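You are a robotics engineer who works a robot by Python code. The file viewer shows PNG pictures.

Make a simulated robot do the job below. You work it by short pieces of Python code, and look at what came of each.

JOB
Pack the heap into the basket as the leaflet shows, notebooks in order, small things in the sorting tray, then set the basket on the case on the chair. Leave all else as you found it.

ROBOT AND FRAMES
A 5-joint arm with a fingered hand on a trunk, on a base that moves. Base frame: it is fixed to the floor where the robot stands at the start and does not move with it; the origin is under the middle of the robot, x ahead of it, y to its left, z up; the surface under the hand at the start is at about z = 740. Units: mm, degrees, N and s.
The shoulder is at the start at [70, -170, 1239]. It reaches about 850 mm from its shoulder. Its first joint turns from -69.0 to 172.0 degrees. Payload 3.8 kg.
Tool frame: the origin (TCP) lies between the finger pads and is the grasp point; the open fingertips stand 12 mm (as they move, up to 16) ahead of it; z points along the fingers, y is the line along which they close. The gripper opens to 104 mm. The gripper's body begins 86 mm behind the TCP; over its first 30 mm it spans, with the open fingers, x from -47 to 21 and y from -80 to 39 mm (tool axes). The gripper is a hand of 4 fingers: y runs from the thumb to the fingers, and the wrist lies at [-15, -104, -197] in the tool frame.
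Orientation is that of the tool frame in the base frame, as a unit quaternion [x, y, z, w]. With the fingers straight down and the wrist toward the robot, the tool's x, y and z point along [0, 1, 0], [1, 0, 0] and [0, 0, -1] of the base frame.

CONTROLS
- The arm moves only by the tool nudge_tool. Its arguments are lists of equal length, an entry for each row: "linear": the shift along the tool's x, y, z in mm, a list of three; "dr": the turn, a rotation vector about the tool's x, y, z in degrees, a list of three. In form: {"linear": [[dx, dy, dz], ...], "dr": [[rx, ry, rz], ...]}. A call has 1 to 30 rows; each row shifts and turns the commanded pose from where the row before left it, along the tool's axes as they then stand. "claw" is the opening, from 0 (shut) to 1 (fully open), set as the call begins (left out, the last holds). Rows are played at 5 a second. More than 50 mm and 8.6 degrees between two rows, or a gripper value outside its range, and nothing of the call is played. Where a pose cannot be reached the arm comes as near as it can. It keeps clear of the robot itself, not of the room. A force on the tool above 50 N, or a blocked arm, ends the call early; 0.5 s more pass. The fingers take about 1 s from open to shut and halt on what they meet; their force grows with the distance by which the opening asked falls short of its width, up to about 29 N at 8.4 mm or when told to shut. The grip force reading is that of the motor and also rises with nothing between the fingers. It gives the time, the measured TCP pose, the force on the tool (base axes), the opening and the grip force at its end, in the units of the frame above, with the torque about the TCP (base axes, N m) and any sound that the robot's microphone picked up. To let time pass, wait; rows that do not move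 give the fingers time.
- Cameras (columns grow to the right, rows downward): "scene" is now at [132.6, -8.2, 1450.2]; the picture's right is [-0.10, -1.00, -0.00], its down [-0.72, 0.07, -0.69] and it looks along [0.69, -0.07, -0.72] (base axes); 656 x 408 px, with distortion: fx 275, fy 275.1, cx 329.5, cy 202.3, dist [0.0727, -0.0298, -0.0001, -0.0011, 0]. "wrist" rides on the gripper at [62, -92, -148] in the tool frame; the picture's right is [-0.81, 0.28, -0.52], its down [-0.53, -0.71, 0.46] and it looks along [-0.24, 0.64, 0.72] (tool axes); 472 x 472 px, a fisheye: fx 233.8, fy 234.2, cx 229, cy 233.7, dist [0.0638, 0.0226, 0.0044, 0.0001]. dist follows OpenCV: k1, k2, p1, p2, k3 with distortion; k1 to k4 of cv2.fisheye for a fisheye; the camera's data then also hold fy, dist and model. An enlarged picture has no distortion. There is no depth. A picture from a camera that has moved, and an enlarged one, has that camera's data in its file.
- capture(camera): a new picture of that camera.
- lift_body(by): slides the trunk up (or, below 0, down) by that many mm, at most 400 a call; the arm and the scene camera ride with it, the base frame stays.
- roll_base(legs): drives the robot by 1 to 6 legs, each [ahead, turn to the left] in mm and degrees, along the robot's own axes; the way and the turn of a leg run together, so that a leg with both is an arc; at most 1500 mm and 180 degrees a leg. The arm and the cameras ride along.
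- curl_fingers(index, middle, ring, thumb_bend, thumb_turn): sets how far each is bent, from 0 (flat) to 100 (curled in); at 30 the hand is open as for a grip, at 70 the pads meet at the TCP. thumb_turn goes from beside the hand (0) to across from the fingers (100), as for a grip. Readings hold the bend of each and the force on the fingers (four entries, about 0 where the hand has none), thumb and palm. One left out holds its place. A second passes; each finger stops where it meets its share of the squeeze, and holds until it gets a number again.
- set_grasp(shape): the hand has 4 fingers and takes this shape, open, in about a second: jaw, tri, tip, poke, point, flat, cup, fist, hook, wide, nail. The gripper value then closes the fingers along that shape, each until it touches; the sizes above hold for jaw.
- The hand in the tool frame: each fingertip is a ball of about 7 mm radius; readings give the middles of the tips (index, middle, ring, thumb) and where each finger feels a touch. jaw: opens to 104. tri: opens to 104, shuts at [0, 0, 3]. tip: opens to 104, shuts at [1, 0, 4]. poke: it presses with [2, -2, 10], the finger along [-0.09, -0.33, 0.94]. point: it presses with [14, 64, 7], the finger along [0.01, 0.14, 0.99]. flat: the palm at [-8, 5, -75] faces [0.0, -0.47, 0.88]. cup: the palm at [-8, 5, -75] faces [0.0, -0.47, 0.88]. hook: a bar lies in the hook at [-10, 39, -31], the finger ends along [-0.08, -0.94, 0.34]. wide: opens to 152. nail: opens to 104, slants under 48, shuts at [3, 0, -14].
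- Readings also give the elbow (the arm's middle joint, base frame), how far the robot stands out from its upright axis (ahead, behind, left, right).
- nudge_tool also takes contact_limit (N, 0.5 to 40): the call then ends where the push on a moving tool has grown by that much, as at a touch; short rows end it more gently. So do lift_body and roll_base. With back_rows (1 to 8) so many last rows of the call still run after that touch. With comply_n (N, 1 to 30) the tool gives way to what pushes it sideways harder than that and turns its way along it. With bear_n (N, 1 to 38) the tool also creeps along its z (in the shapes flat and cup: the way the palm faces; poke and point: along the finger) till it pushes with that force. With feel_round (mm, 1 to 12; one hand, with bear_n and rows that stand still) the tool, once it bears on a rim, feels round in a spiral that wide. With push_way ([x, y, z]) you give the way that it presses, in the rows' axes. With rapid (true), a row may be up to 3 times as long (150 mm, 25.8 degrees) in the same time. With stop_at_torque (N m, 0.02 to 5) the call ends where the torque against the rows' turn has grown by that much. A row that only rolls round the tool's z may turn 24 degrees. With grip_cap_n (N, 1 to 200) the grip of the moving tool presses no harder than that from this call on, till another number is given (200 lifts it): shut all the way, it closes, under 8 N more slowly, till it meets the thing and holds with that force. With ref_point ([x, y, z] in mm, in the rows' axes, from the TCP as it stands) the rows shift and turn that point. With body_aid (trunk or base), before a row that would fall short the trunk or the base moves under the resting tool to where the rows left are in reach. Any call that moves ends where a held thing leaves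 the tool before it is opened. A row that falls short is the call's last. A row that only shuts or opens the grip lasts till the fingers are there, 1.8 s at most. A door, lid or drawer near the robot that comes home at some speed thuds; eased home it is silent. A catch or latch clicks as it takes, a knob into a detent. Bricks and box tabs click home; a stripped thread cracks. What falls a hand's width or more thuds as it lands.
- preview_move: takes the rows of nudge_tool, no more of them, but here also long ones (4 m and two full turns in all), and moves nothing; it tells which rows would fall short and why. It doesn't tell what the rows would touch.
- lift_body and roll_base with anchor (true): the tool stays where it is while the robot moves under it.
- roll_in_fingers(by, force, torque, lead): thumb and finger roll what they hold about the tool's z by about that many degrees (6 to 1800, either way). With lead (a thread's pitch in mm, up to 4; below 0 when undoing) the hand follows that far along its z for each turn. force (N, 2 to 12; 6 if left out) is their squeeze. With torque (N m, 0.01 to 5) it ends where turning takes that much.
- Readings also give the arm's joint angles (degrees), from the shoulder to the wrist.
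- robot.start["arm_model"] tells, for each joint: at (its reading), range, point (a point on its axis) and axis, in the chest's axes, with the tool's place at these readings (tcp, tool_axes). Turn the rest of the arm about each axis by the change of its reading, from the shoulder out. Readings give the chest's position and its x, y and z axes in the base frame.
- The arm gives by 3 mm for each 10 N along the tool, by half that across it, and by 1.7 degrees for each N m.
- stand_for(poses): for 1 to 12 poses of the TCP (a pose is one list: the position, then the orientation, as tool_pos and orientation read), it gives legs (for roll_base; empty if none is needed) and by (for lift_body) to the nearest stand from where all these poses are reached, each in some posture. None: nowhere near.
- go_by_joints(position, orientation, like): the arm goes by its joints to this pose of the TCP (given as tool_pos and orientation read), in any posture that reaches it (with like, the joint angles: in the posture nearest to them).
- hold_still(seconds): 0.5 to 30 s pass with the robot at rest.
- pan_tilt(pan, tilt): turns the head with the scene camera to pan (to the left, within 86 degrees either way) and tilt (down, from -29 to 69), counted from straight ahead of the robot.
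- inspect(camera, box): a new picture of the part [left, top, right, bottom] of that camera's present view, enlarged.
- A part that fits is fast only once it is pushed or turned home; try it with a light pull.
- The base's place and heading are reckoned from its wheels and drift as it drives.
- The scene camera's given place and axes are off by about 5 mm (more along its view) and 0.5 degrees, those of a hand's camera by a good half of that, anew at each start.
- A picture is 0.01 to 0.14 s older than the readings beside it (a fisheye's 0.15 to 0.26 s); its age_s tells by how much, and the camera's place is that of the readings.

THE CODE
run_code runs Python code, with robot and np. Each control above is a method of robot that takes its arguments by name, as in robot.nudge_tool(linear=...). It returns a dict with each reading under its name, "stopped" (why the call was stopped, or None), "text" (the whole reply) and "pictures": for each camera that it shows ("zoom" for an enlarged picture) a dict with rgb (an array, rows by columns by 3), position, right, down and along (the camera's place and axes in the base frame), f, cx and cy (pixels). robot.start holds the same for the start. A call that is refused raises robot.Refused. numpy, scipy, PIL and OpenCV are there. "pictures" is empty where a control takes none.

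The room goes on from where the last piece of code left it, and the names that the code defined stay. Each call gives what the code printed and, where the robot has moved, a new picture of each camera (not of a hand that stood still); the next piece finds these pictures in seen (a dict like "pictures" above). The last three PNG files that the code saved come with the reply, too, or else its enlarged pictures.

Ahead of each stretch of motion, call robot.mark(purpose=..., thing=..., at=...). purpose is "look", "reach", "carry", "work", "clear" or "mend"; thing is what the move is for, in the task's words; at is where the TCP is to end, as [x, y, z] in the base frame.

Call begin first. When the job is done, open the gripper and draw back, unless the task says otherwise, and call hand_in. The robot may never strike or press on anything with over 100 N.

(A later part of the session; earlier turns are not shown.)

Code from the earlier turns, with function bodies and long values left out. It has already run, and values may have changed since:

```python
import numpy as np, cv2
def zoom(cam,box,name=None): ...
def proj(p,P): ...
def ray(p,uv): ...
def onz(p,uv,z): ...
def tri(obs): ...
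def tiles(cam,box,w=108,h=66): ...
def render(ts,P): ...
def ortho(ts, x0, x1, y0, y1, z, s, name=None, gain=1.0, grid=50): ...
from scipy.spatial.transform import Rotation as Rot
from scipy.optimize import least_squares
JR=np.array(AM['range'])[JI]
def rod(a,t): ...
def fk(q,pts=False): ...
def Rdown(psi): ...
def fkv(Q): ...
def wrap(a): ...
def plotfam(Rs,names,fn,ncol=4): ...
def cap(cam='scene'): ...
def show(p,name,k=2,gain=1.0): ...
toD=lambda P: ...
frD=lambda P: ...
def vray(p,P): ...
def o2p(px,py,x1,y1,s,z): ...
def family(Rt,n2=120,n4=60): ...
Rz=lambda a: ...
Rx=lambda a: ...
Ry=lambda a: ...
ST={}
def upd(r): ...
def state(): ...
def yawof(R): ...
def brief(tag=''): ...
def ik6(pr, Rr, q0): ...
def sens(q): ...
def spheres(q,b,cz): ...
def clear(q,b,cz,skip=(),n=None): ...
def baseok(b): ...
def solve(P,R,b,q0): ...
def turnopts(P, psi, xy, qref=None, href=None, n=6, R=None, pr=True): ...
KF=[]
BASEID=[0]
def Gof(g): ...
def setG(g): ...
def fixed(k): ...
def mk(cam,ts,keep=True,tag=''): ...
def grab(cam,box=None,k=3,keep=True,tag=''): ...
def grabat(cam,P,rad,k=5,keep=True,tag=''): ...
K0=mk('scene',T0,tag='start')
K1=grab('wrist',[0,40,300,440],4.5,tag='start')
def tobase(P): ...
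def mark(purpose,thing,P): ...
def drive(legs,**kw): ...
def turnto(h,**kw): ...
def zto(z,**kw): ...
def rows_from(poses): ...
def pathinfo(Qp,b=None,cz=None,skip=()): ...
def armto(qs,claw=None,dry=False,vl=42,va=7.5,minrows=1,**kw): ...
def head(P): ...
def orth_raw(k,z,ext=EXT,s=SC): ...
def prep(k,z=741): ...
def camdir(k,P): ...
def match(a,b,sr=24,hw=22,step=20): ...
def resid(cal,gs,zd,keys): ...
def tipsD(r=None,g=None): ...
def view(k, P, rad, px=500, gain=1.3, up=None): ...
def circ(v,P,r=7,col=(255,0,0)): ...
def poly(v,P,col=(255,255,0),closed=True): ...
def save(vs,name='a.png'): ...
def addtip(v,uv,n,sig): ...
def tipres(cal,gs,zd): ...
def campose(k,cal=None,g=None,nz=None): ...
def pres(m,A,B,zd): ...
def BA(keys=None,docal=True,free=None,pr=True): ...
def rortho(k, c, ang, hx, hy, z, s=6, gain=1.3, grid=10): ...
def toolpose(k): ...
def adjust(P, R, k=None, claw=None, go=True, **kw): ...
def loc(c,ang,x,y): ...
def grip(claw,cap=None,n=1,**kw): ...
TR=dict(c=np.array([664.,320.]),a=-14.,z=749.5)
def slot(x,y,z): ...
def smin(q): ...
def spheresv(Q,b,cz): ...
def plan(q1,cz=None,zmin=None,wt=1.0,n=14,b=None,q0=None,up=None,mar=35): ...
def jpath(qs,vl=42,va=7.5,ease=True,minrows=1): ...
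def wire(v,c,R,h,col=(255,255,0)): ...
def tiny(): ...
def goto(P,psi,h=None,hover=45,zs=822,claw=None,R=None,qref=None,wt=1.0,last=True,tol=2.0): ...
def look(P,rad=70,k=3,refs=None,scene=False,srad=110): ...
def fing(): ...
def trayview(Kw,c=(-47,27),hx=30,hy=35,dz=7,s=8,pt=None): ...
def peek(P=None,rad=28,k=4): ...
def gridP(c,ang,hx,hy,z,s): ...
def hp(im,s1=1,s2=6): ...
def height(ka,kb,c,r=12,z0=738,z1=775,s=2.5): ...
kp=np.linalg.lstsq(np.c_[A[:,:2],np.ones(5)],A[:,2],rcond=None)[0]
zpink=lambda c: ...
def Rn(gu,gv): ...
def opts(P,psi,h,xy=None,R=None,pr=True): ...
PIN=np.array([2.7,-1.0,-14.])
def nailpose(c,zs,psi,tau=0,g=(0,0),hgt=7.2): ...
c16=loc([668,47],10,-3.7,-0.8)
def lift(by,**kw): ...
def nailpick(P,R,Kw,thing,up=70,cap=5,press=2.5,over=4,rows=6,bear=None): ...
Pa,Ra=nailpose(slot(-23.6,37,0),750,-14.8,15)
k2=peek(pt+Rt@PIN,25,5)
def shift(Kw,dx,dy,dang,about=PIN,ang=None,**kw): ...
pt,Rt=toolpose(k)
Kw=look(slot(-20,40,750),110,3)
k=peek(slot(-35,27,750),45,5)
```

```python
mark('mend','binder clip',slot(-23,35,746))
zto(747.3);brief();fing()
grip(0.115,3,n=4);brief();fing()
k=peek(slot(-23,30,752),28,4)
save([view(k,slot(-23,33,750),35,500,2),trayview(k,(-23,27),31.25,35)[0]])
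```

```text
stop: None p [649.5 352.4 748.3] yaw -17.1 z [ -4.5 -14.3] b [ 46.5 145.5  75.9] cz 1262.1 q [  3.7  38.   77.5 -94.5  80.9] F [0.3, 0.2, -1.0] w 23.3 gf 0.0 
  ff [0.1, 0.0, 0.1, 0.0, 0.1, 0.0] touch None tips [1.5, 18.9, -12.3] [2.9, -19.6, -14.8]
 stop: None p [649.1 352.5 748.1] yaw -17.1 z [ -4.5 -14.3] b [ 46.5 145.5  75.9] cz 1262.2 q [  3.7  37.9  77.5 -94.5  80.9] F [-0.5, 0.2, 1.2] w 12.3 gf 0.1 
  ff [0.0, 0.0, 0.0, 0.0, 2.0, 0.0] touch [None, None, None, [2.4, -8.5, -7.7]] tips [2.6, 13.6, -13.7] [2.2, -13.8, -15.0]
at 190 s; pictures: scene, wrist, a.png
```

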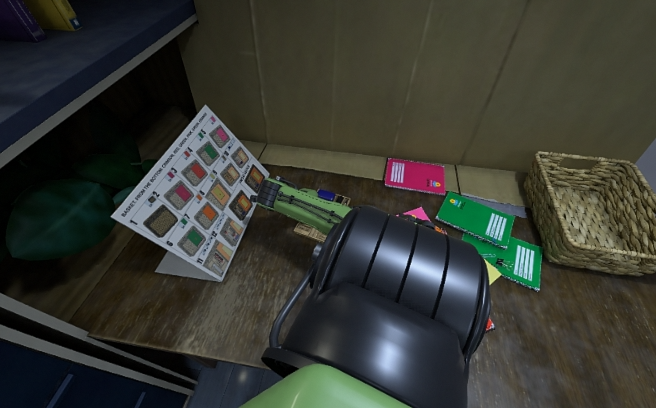

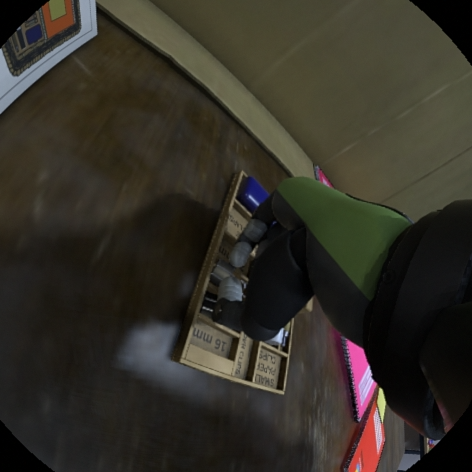

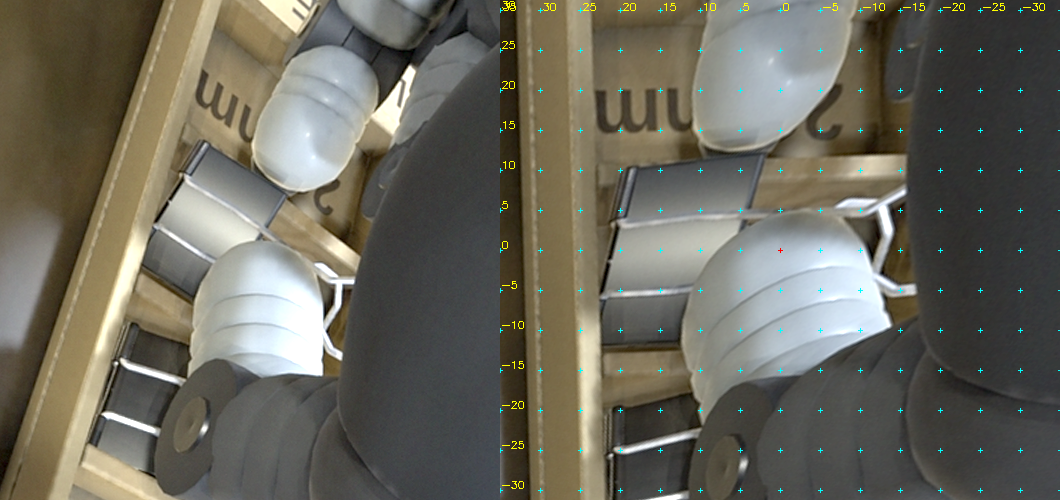

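```python
def slide(d,claw=None,**kw):
    # small shift in the desk frame; the arm takes it with a slight lean instead of the trunk
    s=state();pm,Rm=fk(s['q']);C=Rz(s['b'][2]);pr=pm+C.T@np.array(d,float)
    def f(q):
        p,R=fk(q);return np.r_[p+R@SLP-pr-Rm@SLP,Rot.from_matrix(R@Rm.T).as_rotvec()*SLW]
    q=least_squares(f,s['q'],bounds=(JR[:,0],JR[:,1])).x;r=f(q);print('slide err',r[:3],'lean',np.degrees(r[3:]/SLW));return armto(q,claw=claw,**kw)
SLP=PIN.copy();SLW=15.
slide(Rz(TR['a'])@[-3.2,0,-0.5]);brief();fing()
k=peek(slot(-23,30,752),28,4);a=trayview(k,(-23,27),31.25,35)[0]
mark('clear','binder clip',slot(-23,35,830))
lift(88)
k=peek(slot(-35,27,750),45,5)
save([a,view(k,slot(-35,27,747),45,500,2)])
```

```text
slide err [-0. -0.  0.] lean [ 0.2 -0.1  0. ]
rows 2 z 748..749 tilt max 15 clear (-10, 'fin', 12)
 stop: None p [647.8 354.5 746.7] yaw -17.1 z [ -4.7 -14.3] b [ 46.6 145.3  75.9] cz 1262.2 q [  3.7  37.7  77.8 -94.7  81. ] F [1.2, -0.1, 2.4] w 12.4 gf 0.0 
  ff [1.4, 0.0, 0.1, 0.0, 0.9, 0.0] touch [[2.6, 9.1, -7.3], None, None, [2.7, -8.0, -6.8]] tips [2.6, 13.8, -14.4] [2.6, -13.1, -14.9]
at 192 s; pictures: scene, wrist, a.png
```

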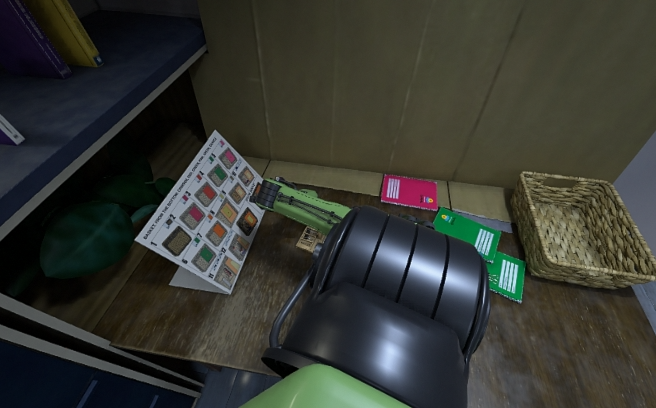

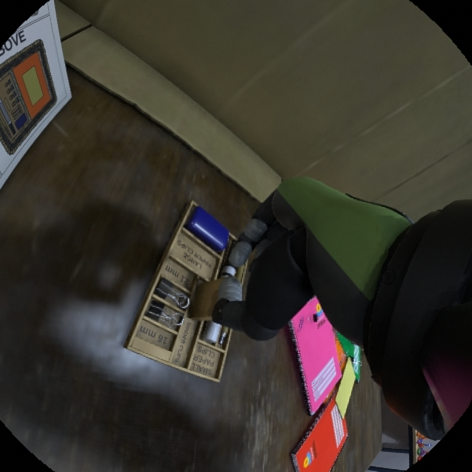

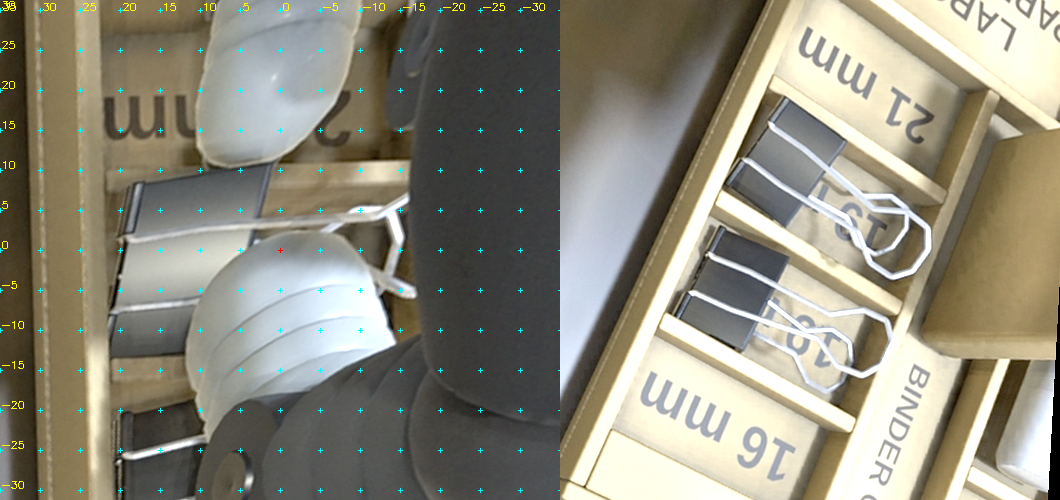

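```python
KH=[k for k in KF if k['cam']=='wrist' and k['bid']==BASEID[0]][0]
save([rortho(k,[540,-125],0,110,110,760,3,1.0,20) for k in (K0,K1)],'a.png')
print(campose(K0)[0],campose(K1)[0])
save([view(K0,[470,-130,758],50,550,1),view(K1,[540,-185,758],45,550,1),view(K1,[490,-70,758],45,550,1)],'b.png')
```

```text
[ 125.5   36.3 1447.3] [ 469.3 -133.7 1053.6]
at 192 s; pictures: a.png, b.png
```

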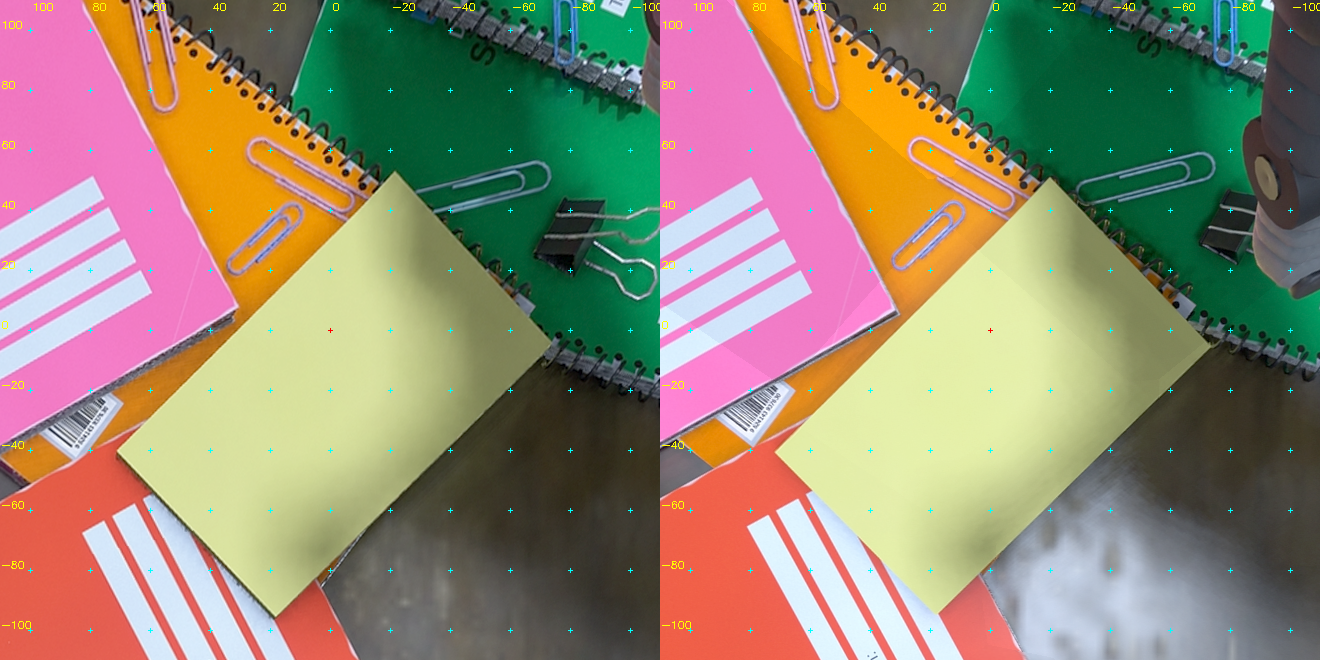

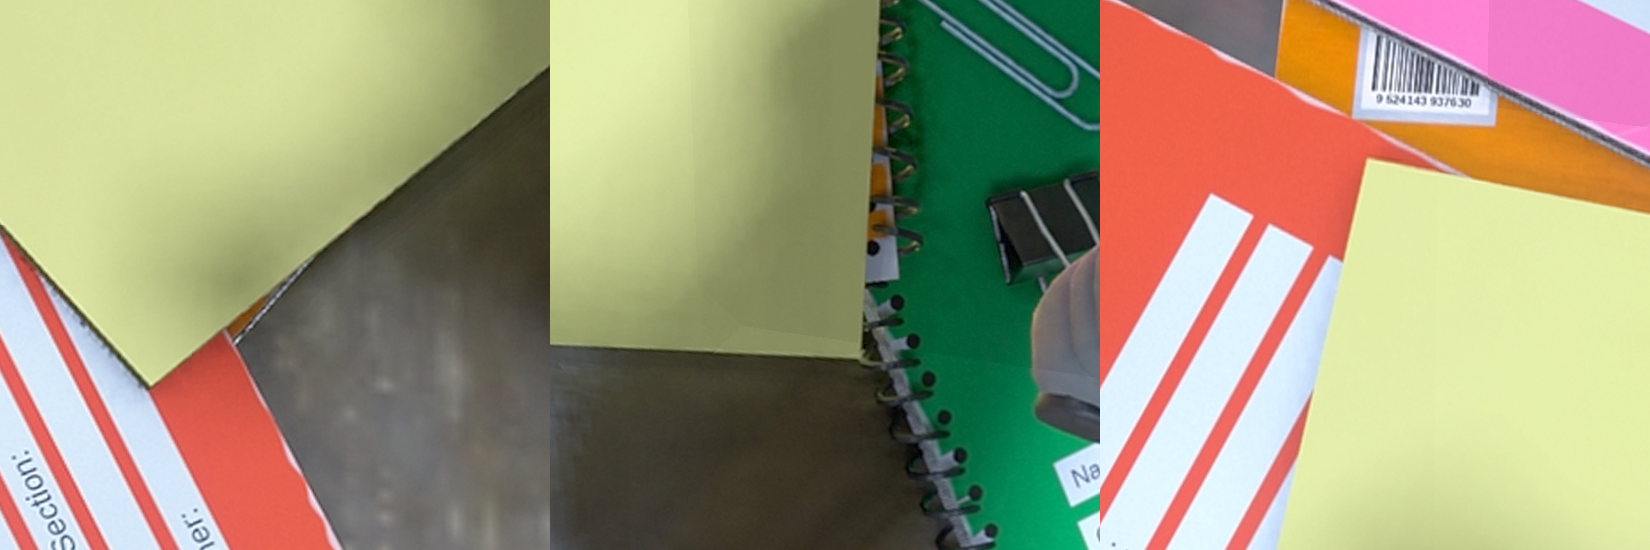

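```python
TR['c']=loc(TR['c'],TR['a'],-0.9,-0.3);TR['a']+=1.2
P16,R16=nailpose(c16,zpink(c16),10.5,0,kp[:2])
for h in (60,63,66,70,76): opts(P16,10.5,h,R=R16)
Ps,Rs=nailpose(slot(-69.6,36,0),750,TR['a']+180,0)
for h in (58,60,63,66): opts(Ps,166,h,R=Rs)
csp=np.array([652.,97.])
save([rortho(k,csp,-21+90,22,25,zpink(csp)+.5,9,1.1,5) for k in (KH,K0,K1)],'a.png')
```

```text
h63 [-55 134  74  71  43] cz1003 mg11 s4/25 cl143
  h66 [-60 130  73  68  40] cz1046 mg6 s4/18 cl143
at 192 s; pictures: a.png
```

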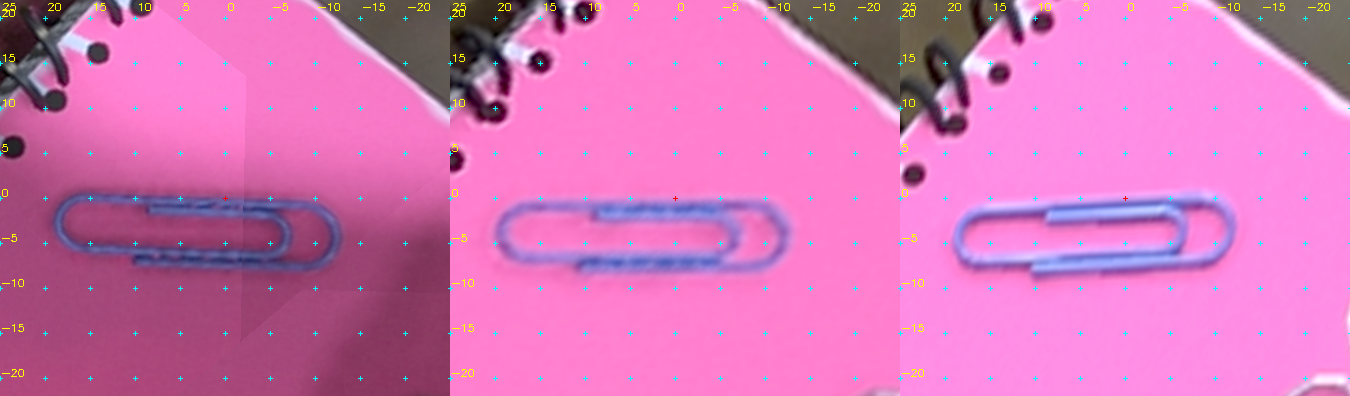

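```python
for tau in (-10,-5,5,10):
    print('tau',tau);P,R=nailpose(c16,zpink(c16),10.5,tau,kp[:2])
    for h in (48,56,63,70): opts(P,10.5,h,R=R)
    print('  slot');P,R=nailpose(slot(-69.6,36,0),750,TR['a']+180,tau)
    for h in (56,63,70): opts(P,166,h,R=R)
```

```text
tau -10
  h48 [-49  79  99 -29 111] cz1222 mg17 s7/11 cl146
  h56 [-36  53  77 -18  89] cz1330 mg30 s12/42 cl146
  slot
  h63 [-59 139  66  82  49] cz984 mg7 s5/30 cl117
tau -5
  h48 [-54  86 103 -35 116] cz1211 mg12 s10/9 cl148
  h56 [-37  53  81 -25  86] cz1325 mg29 s28/100 cl148
  slot
  h63 [-57 137  70  76  46] cz994 mg9 s4/27 cl132
  h70 [-66 127  68  70  41] cz1078 mg0 s4/14 cl132
tau 5
  h48 [-17  40  77 -37  55] cz1352 mg49 s13/46 cl149
  h56 [-36  55  88 -40  81] cz1308 mg30 s16/58 cl149 | [-56  78 101 -45 111] cz1243 mg10 s27/28 cl149
  slot
  h63 [-53 131  77  67  39] cz1010 mg13 s4/23 cl144
  h70 [-62 122  74  61  33] cz1091 mg4 s4/13 cl144
tau 10
  h48 [-21  45  89 -49  57] cz1305 mg45 s8/33 cl148
  h56 [-36  55  91 -48  78] cz1295 mg30 s9/35 cl148
  slot
  h63 [-52 128  80  62  35] cz1017 mg14 s4/22 cl144
  h70 [-60 118  77  58  29] cz1095 mg6 s3/12 cl144
at 192 s; pictures: none, as the robot has not moved
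```

```python
P16,R16=nailpose(c16,zpink(c16),10.5,-7,kp[:2])
mark('reach','binder clip',P16)
goto(P16,10.5,49,hover=26,zs=812,claw=0.26,R=R16)
Kw,Ks=look(P16+[0,40,0],110,3,scene=True,srad=220)
k=peek(np.r_[c16,765],25,5);k['i']=Kw['i']
save([rortho(kk,c16,10.5,22,30,zpink(c16)+.6,8,1.1,5) for kk in (k,Ks,K0)],'a.png')
```

```text
rows 12 z 833..881 tilt max 15 clear (95, 'desk', 11)
goto stop: None p [666.1  44.6 780.7] yaw 10.7 z [2.6 3.7] b [ 45.5 147.1  48.7] cz 1248.0 q [-51.2  80.7 100.6 -32.3 112.1] F [-0.4, -0.2, -0.4] w 27.5 gf 0.2 
look [138, 266, 27, 66, 80, 178] G [4.0, -0.86, -0.28] nz [ 0.1  0.  -0.1] tool [667.8  49.8 781. ] 11.3
at 199 s; pictures: scene, wrist, a.png
```

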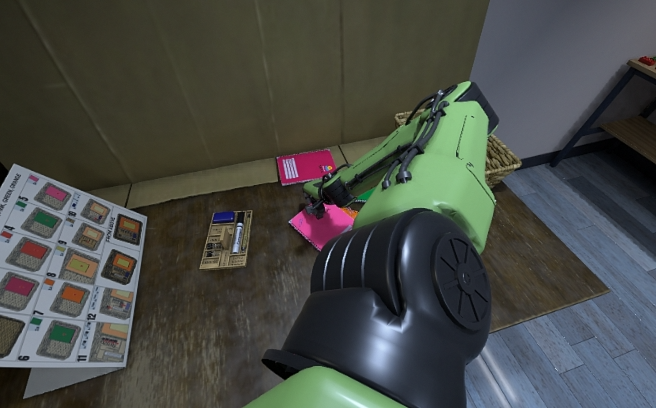

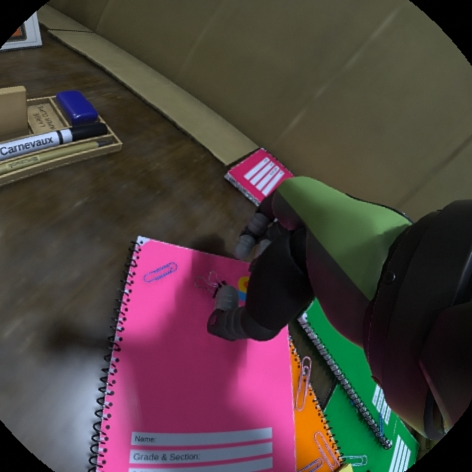

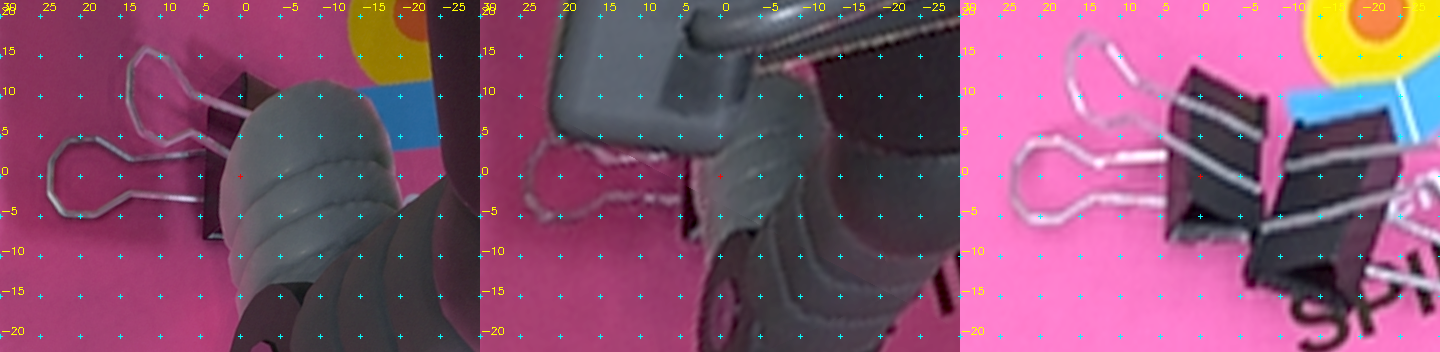

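```python
P16,R16=nailpose(loc(c16,10.5,-0.2,0.2),zpink(c16),11,-7,kp[:2])
nailpick(P16,R16,Kw,'binder clip',up=62)
```

```text
adjust [ -1.9  -5.2 -25.9] rot [-0.  -0.1 -0.2] dq [ 0.9 -2.2 -0.7  0.4 -2.3] dz -5.6 e 0.00
rows 2 z 776..782 tilt max 5 clear (37, 'desk', 11)
 stop: None p [666.7  44.8 750.4] yaw 11.3 z [2.5 3.7] b [ 47.2 144.   49.2] cz 1222.5 q [-50.4  78.6  99.7 -31.5 109.8] F [-0.4, 0.4, 2.5] w 27.4 gf 0.0 
  ff [0.0, 0.0, 0.0, 0.0, 1.9, 0.0] touch [None, None, None, [-1.6, -22.7, -7.8]] tips [1.5, 21.1, -13.4] [2.2, -21.5, -15.4]
 stop: None p [666.6  44.7 750.2] yaw 11.2 z [2.5 3.7] b [ 47.1 143.9  49.2] cz 1222.5 q [-50.2  78.4  99.7 -31.5 109.6] F [-1.6, -1.1, 1.1] w 11.4 gf 5.3 
  ff [5.8, 0.0, 0.1, 0.0, 6.1, 0.0] touch [[2.3, 6.8, -9.9], None, None, [1.5, -9.2, -8.7]] tips [3.2, 11.5, -14.1] [2.8, -14.8, -14.9]
 stop: None p [667.8  43.6 811.2] yaw 11.0 z [2.7 3.6] b [ 47.6 144.9  49.2] cz 1283.9 q [-50.   78.3  99.8 -32.  109.5] F [0.0, -0.7, 0.5] w 8.8 gf 5.5 
  ff [3.4, 0.0, 0.0, 0.0, 6.8, 0.0] touch [[-1.1, 6.2, -6.8], None, None, [2.9, -9.7, -8.3]] tips [2.6, 11.7, -13.3] [3.1, -14.1, -14.8]
at 205 s; pictures: scene, wrist, a.png
```

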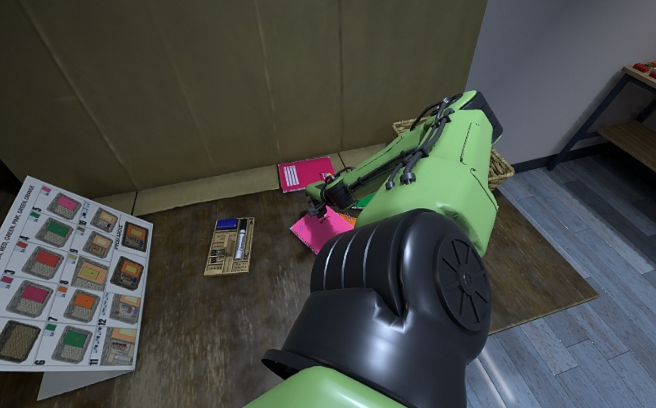

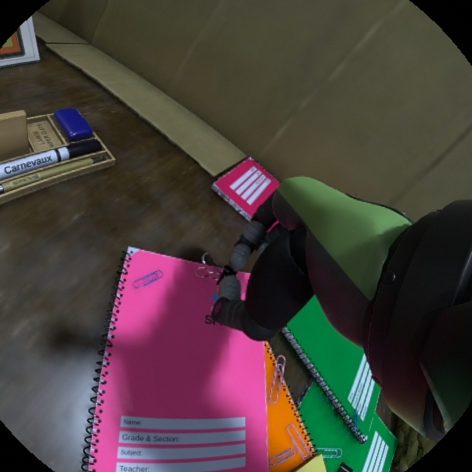

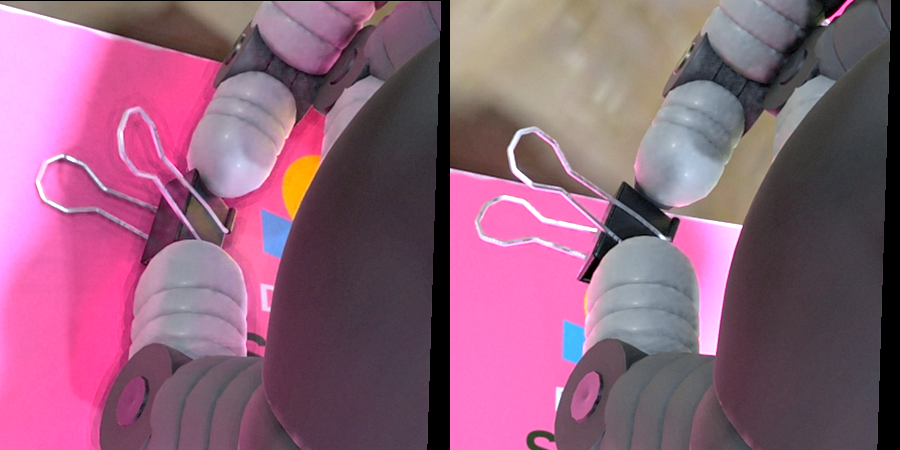

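```python
Ps,Rs=nailpose(slot(-69.6,36,0),750,TR['a']+180,-3)
mark('carry','binder clip',Ps)
goto(Ps,166,62.5,hover=32,zs=811,R=Rs);fing()
Kw,Ks=look(slot(-50,0,750),85,4,scene=True,srad=70)
pt,Rt=toolpose(Kw);print('pinch in tray',(Rz(-TR['a'])@(pt+Rt@PIN-slot(-69.6,27,0))))
k2=peek(pt+Rt@PIN,25,5);k2['i']=Kw['i']
va=view(k2,pt+Rt@PIN+[0,0,-5],30,600,2.2);vb=view(Ks,pt+Rt@PIN+[0,0,-5],30,600,2.2)
save([va,vb]);save([trayview(Kw,(-50,27),45,35,s=6)[0],trayview(Ks,(-50,27),45,35,s=6,pt=pt)[0]],'b.png')
```

```text
rows 21 z 812..1039 tilt max 4 clear (56, 'fin', 12)
goto stop: None p [601.4 372.2 776.6] yaw 166.4 z [-0.8 -2.9] b [ 45.9 145.1  62.5] cz 1018.1 q [-55.  136.6  71.9  74.9  45.7] F [-0.4, 1.0, 0.0] w 7.2 gf 4.6 
  ff [4.3, 0.0, 0.0, 0.0, 9.6, 0.0] touch [[-0.5, 5.5, -7.3], None, None, [2.6, -9.7, -7.8]] tips [1.9, 9.9, -13.3] [3.1, -14.1, -14.8]
look [41, 51, 29, 45, 32, 45] G [2.51, -1.08, -0.39] nz [0.2 0.1 0.2] tool [601.8 370.2 775.9] 166.2
pinch in tray [ -0.1   7.4 790.1]
at 215 s; pictures: scene, wrist, a.png, b.png
```

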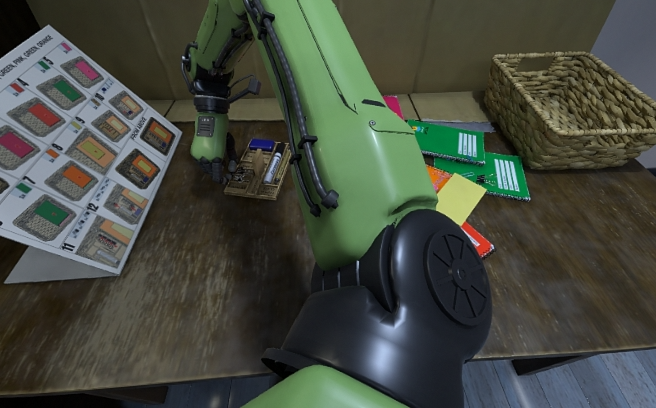

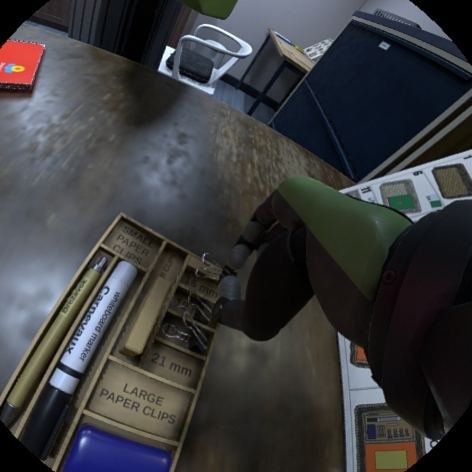

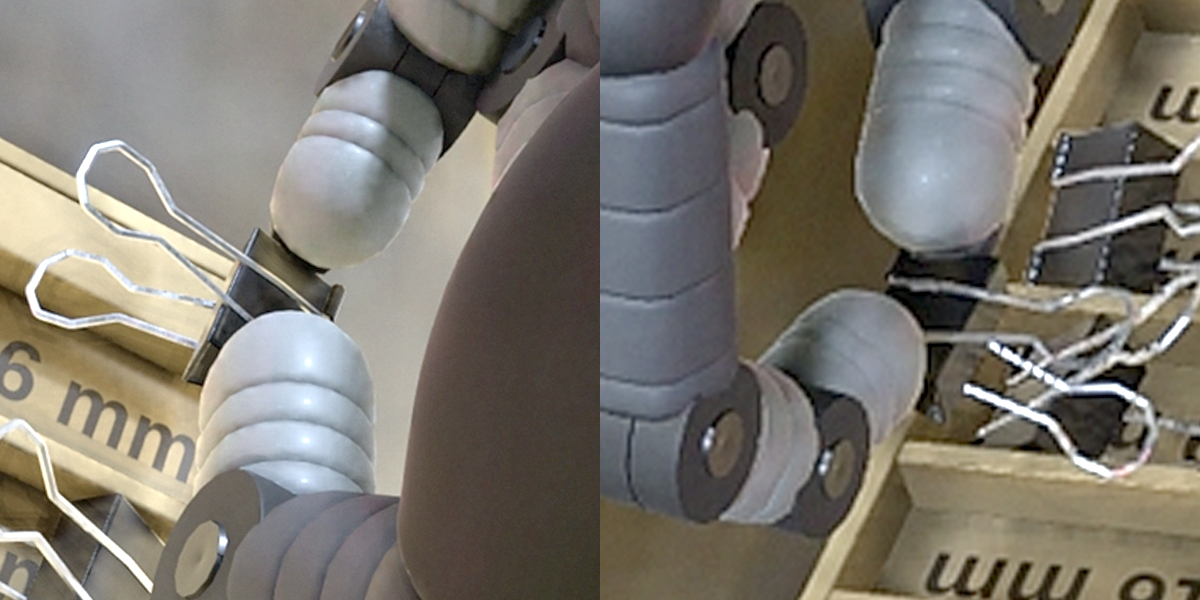

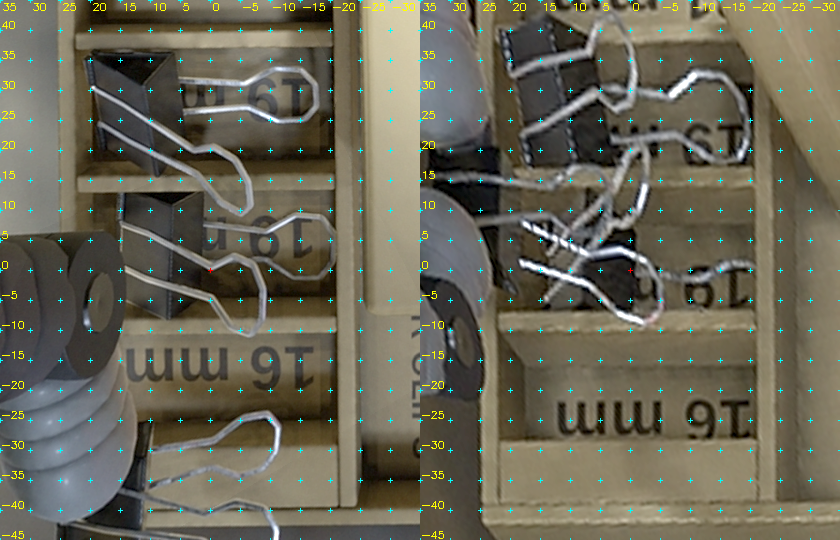

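```python
intray=lambda X,c:Rz(-TR['a'])@(np.array(X)-slot(c[0],c[1],0))
for n,a,b in [('loop tip',(29,296),(553,428)),('base',(205,322),(380,367)),('upper tip',(80,172),(445,352))]:
    X,res=tri([(va,a),(vb,b)]);print(n,intray(X,(-69.6,27)),np.round(res,1))
for n,a in [('back corner thumb side',(187,380)),('jaw idx',(337,287)),('top idx',(258,230))]:
    print(n,[intray(onz(va,a,z)[0],(-69.6,27)) for z in (774,779,784)])
```

```text
loop tip [  3.2 -14.2 766. ] [0. 0.]
base [  1.2   2.  774.8] [0.1 0.1]
upper tip [ -3.9 -13.8 783.3] [3.9 3.9]
back corner thumb side [array([  7.8,   2.5, 774. ]), array([ 10.5,   1. , 779. ]), array([ 13.2,  -0.6, 784. ])]
jaw idx [array([-11. ,  15.2, 774. ]), array([ -7.7,  13.2, 779. ]), array([ -4.4,  11.3, 784. ])]
top idx [array([-12.5,   4.5, 774. ]), array([ -9.2,   2.9, 779. ]), array([ -5.8,   1.2, 784. ])]
at 215 s; pictures: none, as the robot has not moved
```

```python
shift(Kw,-0.9,0.3,-6)
zto(pt[2]-27);brief();fing()
k=peek(slot(-69,30,752),26,4)
save([view(k,slot(-69.6,30,750),30,480,2.2),trayview(k,(-69.6,27),30,30)[0]])
```

```text
adjust [-0.6  0.5 -0.3] rot [-0. -0. -6.] dq [ 2.6 -2.   2.2 -2.9  5.2] dz 5.2 e 0.00
rows 3 z 775..780 tilt max 3 clear (9, 'fin', 11)
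 stop: None p [599.5 371.3 749.4] yaw 160.3 z [-1.2 -2.9] b [ 45.5 143.5  62.4] cz 988.3 q [-52.5 134.7  74.   72.2  50.9] F [-0.1, -0.3, 2.8] w 7.8 gf 5.2 
  ff [6.9, 0.0, 0.1, 0.1, 23.2, 0.0] touch [[3.0, 5.6, -7.8], None, None, [2.1, -10.4, -7.3]] tips [1.9, 9.9, -13.3] [3.1, -14.1, -14.8]
at 217 s; pictures: scene, wrist, a.png
```

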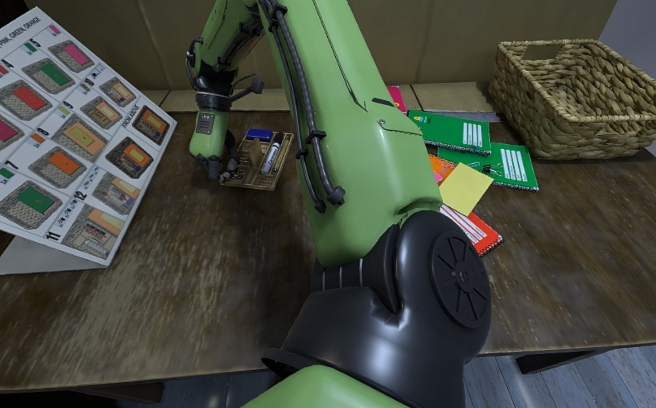

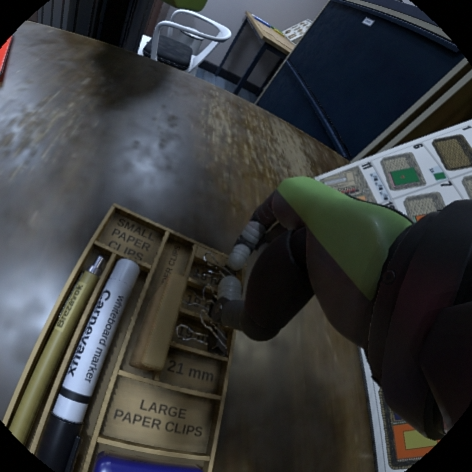

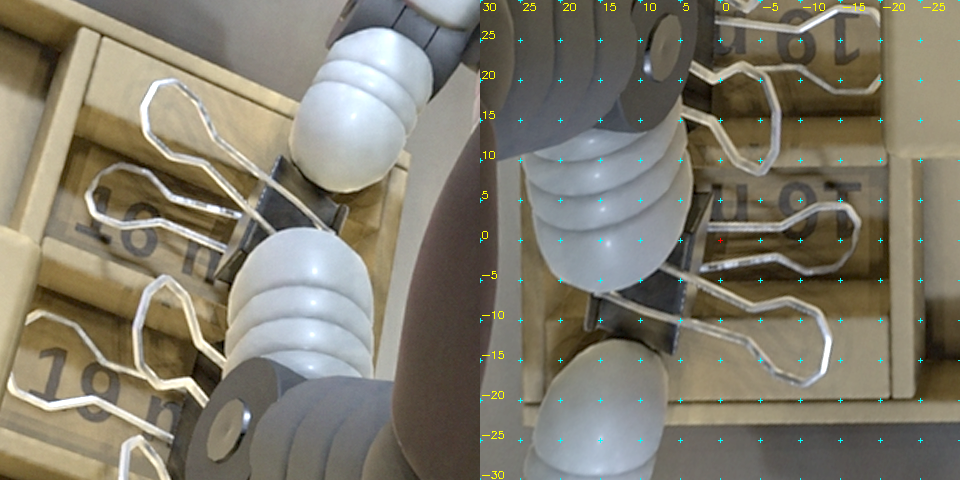

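```python
slide(Rz(TR['a'])@[0.9,0,-1.0]);brief();fing()
grip(0.2,n=3);brief()
mark('clear','binder clip',slot(-69,35,820))
lift(72)
Kw,Ks=look(slot(-40,0,750),85,4,scene=True,srad=70)
save([view(Kw,slot(-45,27,747),50,560,2.2),view(Ks,slot(-45,27,747),50,560,1.8)])
```

```text
slide err [-0. -0.  0.] lean [-0.1 -0.   0. ]
rows 2 z 749..750 tilt max 3 clear (6, 'fin', 11)
 stop: None p [601.4 372.5 749.2] yaw 160.3 z [-0.9 -3. ] b [ 45.4 143.5  62.4] cz 988.3 q [-52.7 134.7  73.8  72.3  50.9] F [0.3, 1.2, 3.1] w 7.8 gf 4.8 
  ff [8.2, 0.1, 0.0, 0.0, 25.6, 0.0] touch [[2.6, 6.4, -7.3], None, None, [1.4, -10.6, -8.3]] tips [1.9, 9.9, -13.3] [3.1, -14.1, -14.8]
 stop: None p [601.4 370.8 747.2] yaw 160.3 z [-0.9 -2.8] b [ 45.7 143.6  62.4] cz 988.3 q [-52.8 134.6  73.8  72.   50.7] F [-0.3, 0.1, 0.2] w 23.8 gf 0.0 
look [23, 63, 22, 55, 18, 57] G [2.53, -1.94, -0.32] nz [-0.5 -0.2  0.2] tool [602.  369.7 819.1] 160.4
at 220 s; pictures: scene, wrist, a.png
```

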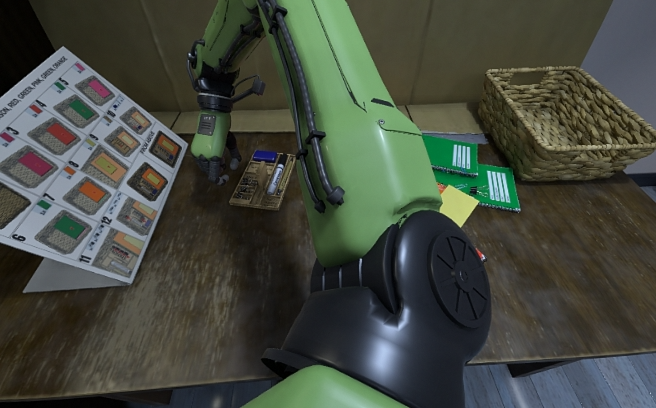

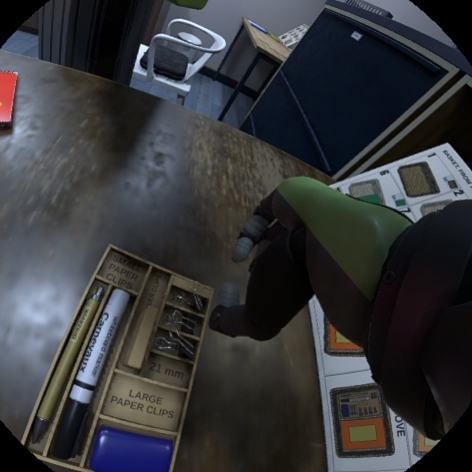

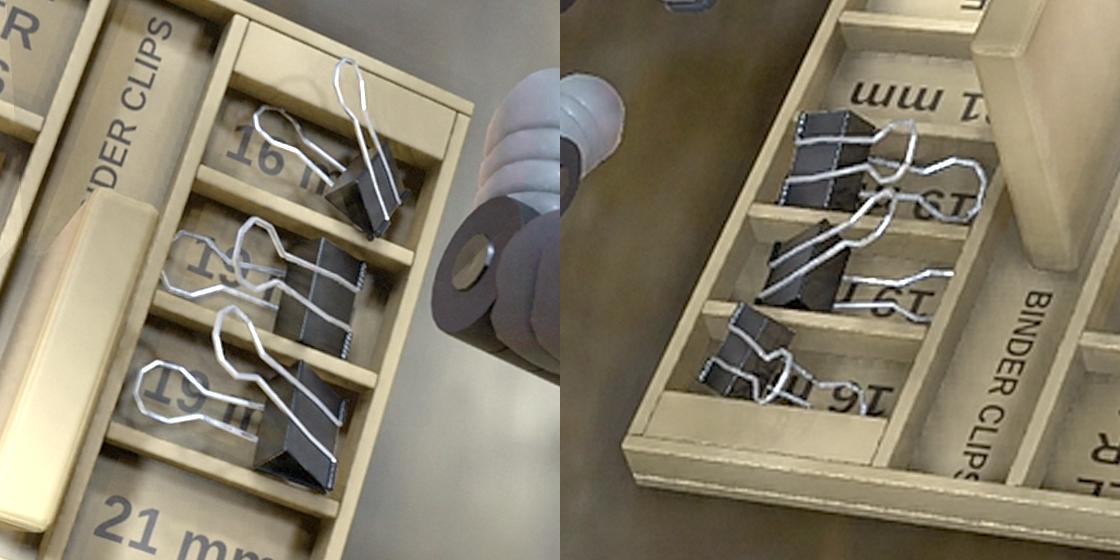

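```python
k=peek(slot(-45,35,750),40,6);k['i']=Kw['i']
save([rortho(kk,slot(-20,35,0),TR['a'],20,22,749.5,12,2.2,5) for kk in (k,Ks)],'a.png')
save([rortho(kk,slot(-66,35,0),TR['a'],20,22,749.5,12,2.2,5) for kk in (k,Ks)],'b.png')
print(intray(campose(k)[0],(0,0)),intray(campose(Ks)[0],(0,0)))
```

```text
[ 16.  -28.2 971.5] [-470.8 -251.8 1261.4]
at 220 s; pictures: a.png, b.png
```

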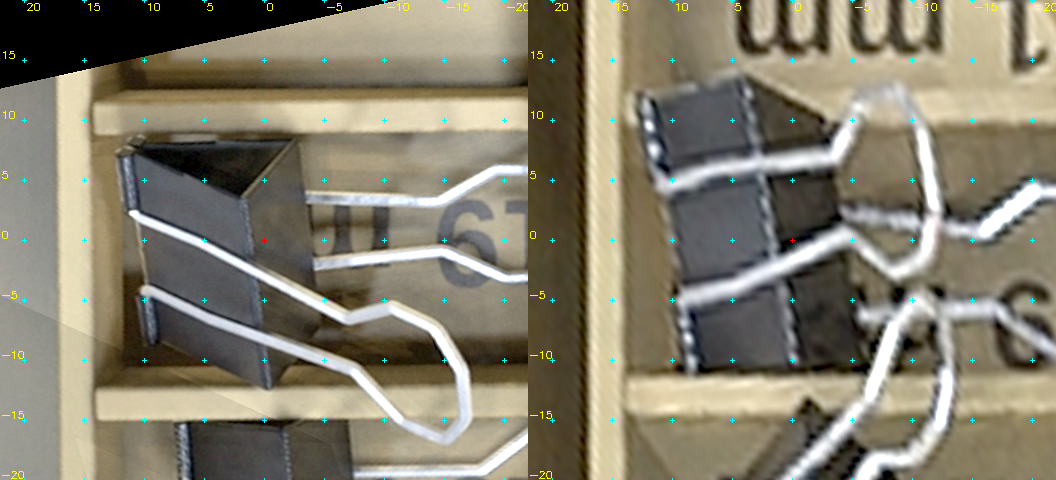

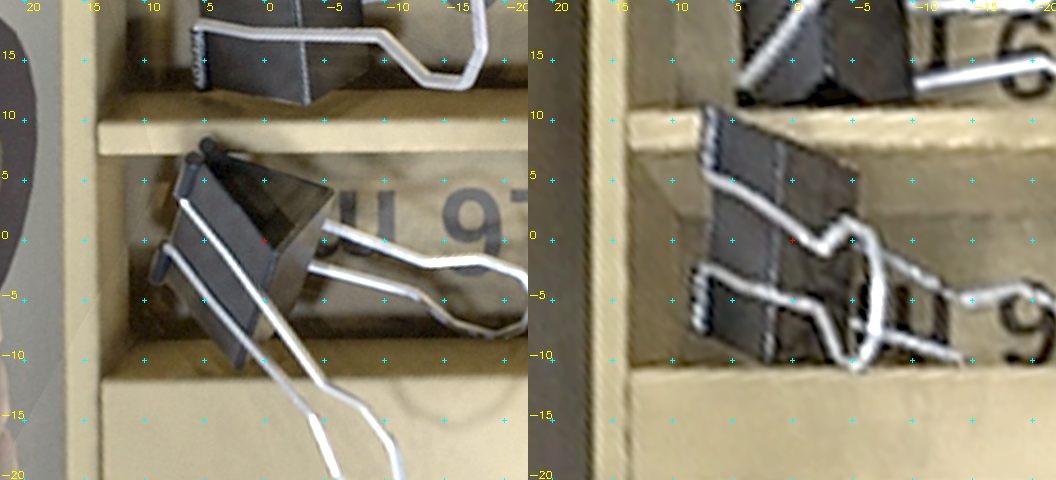

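```python
def trace(pts,tp,Kw=None,step=12,Rs=None,w=15.,dry=False,claw=None,**kw):
    # the tool point tp follows pts (desk frame); the trunk stays, the hand leans as little as it must
    s=state();p0,R0=(s['p'],s['R']) if Kw is None else toolpose(Kw)
    if Kw is not None: p0=np.r_[p0[:2],s['p'][2]]
    pm,Rm=fk(s['q']);C=Rz(s['b'][2]);tp=np.array(tp,float);x0=p0+R0@tp;xm=pm+Rm@tp
    X=[x0];RR=[R0];Rs=[R0]*len(pts) if Rs is None else Rs;steps=np.broadcast_to(step,len(pts))
    for P,R,st in zip(pts,Rs,steps):
        a=X[-1];Ra=RR[-1];rv=Rot.from_matrix(R@Ra.T).as_rotvec();n=max(1,int(np.ceil(max(np.linalg.norm(P-a)/st,np.degrees(np.linalg.norm(rv))/5))))
        for t in np.linspace(0,1,n+1)[1:]: X.append(a+(P-a)*t);RR.append(Rot.from_rotvec(rv*t).as_matrix()@Ra)
    q=s['q'];Qp=[q];worst=0;perr=0
    for P,R in zip(X[1:],RR[1:]):
        pr=xm+C.T@(P-x0);Rr=C.T@R@R0.T@C@Rm;qp=q
        def f(q):
            p,R=fk(q);return np.r_[p+R@tp-pr,Rot.from_matrix(R@Rr.T).as_rotvec()*w,(q-qp)*0.003]
        q=least_squares(f,np.clip(q,JR[:,0]+1.1,JR[:,1]-1.1),bounds=(JR[:,0]+1,JR[:,1]-1)).x;r=f(q);Qp.append(q);worst=max(worst,np.degrees(np.linalg.norm(r[3:6]))/w);perr=max(perr,np.linalg.norm(r[:3]))
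    lin,dr=rows_from([fk(q) for q in Qp]);print('trace rows',len(lin),'lean %.1f err %.1f'%(worst,perr),'last lean',np.degrees(r[3:6]@C.T/w),'q',q,'dq max %.1f'%np.abs(np.diff(Qp,axis=0)).max())
    if dry: print(robot.preview_move(linear=lin[:30],dr=dr[:30])['text'][:200]);return Qp
    if claw is not None: kw['claw']=float(claw)
    for i in range(0,len(lin),30):
        r=upd(robot.nudge_tool(linear=lin[i:i+30],dr=dr[i:i+30],**kw))
        if r['stopped']: break
    return r
TH=np.array(ST['r']['fingertips'][3]);print(TH)
mark('mend','binder clips',slot(-10,41,745))
pt,Rt=toolpose(Kw);adjust(slot(-52,42,770)-Rt@TH,Rt,Kw)
zto(770-(Rt@TH)[2]);brief()
Kw=look(slot(-40,0,750),85,3)
print(intray(toolpose(Kw)[0]+toolpose(Kw)[1]@TH,(0,0)))
pts=[slot(-53,42,758.2),slot(-59,42,757.8),slot(-57,42,776),slot(-3,41,776),slot(-4,41,758.3),slot(-10.5,41,757.8),slot(-8,41,775)]
trace(pts,TH,Kw,step=[6,3,12,20,7,3,12],dry=True);tiny()
```

```text
[  1.8 -19.1 -15.3]
adjust [  1.7   8.9 -64.1] rot [0. 0. 0.] dq [ 2.7  1.3 -1.4  3.3  2.3] dz 30.0 e 0.00
rows 3 z 820..850 tilt max 3 clear (35, 'fin', 11)
 stop: None p [602.7 380.5 754.5] yaw 160.3 z [-1.1 -2.8] b [ 45.6 143.7  62.5] cz 963.2 q [-49.9 135.9  72.4  75.6  53.1] F [-0.2, 0.0, 0.0] w 21.3 gf 0.1 
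look [35, 28, 30] G [2.75, -1.54, -0.33] nz [0.7 0.8 0.5] tool [604.1 379.7 754.3] 160.2
[-51.8  43.1 769.7]
trace rows 18 lean 2.9 err 0.0 last lean [-0.2 -1.6  0.2] q [-54.2 135.2  61.2  82.6  50. ] dq max 4.6
every row is in reach
fingertips at the last pose, as now bent (base frame): [[712.0, 153.0, 771.0], [736.0, 151.0, 805.0], [749.0, 162.0, 813.0], [741.0, 131.0, 774.0]]
at 223 s; pictures: scene, wrist, a.png
```

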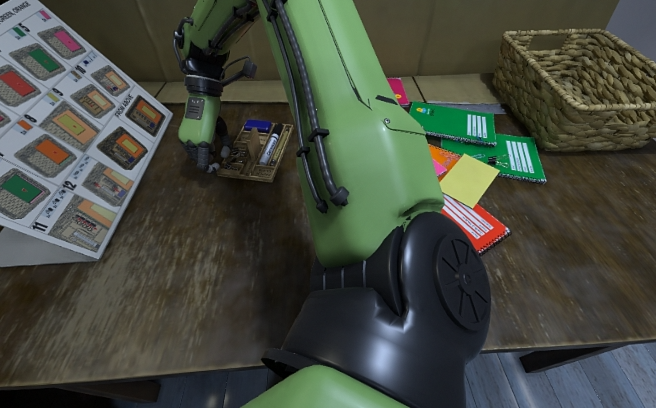

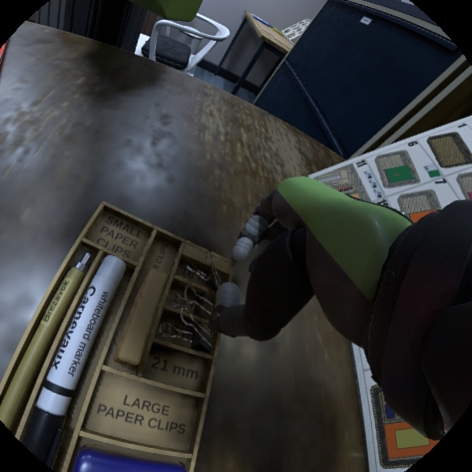

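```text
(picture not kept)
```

```python
trace(pts,TH,Kw,step=[6,3,12,20,7,3,12]);brief()
mark('clear','binder clips',slot(-25,41,820))
lift(62)
Kw,Ks=look(slot(-40,0,750),85,4,scene=True,srad=70)
save([view(Kw,slot(-45,27,747),50,560,2.2),view(Ks,slot(-45,27,747),50,560,1.8)])
```

```text
trace rows 18 lean 2.9 err 0.0 last lean [-0.2 -1.6  0.2] q [-54.2 135.2  61.2  82.6  50. ] dq max 4.6
 stop: None p [644.1 367.6 757.5] yaw 160.7 z [ 0.7 -3.2] b [ 46.1 144.2  62.5] cz 963.1 q [-54.2 135.4  61.2  82.5  49.9] F [0.5, 0.3, 0.8] w 21.3 gf 0.1 
look [26, 60, 25, 68, 25, 60] G [2.72, -1.57, -0.35] nz [-0.1 -0.7  0.6] tool [645.7 366.7 818.7] 160.6
at 228 s; pictures: scene, wrist, a.png
```

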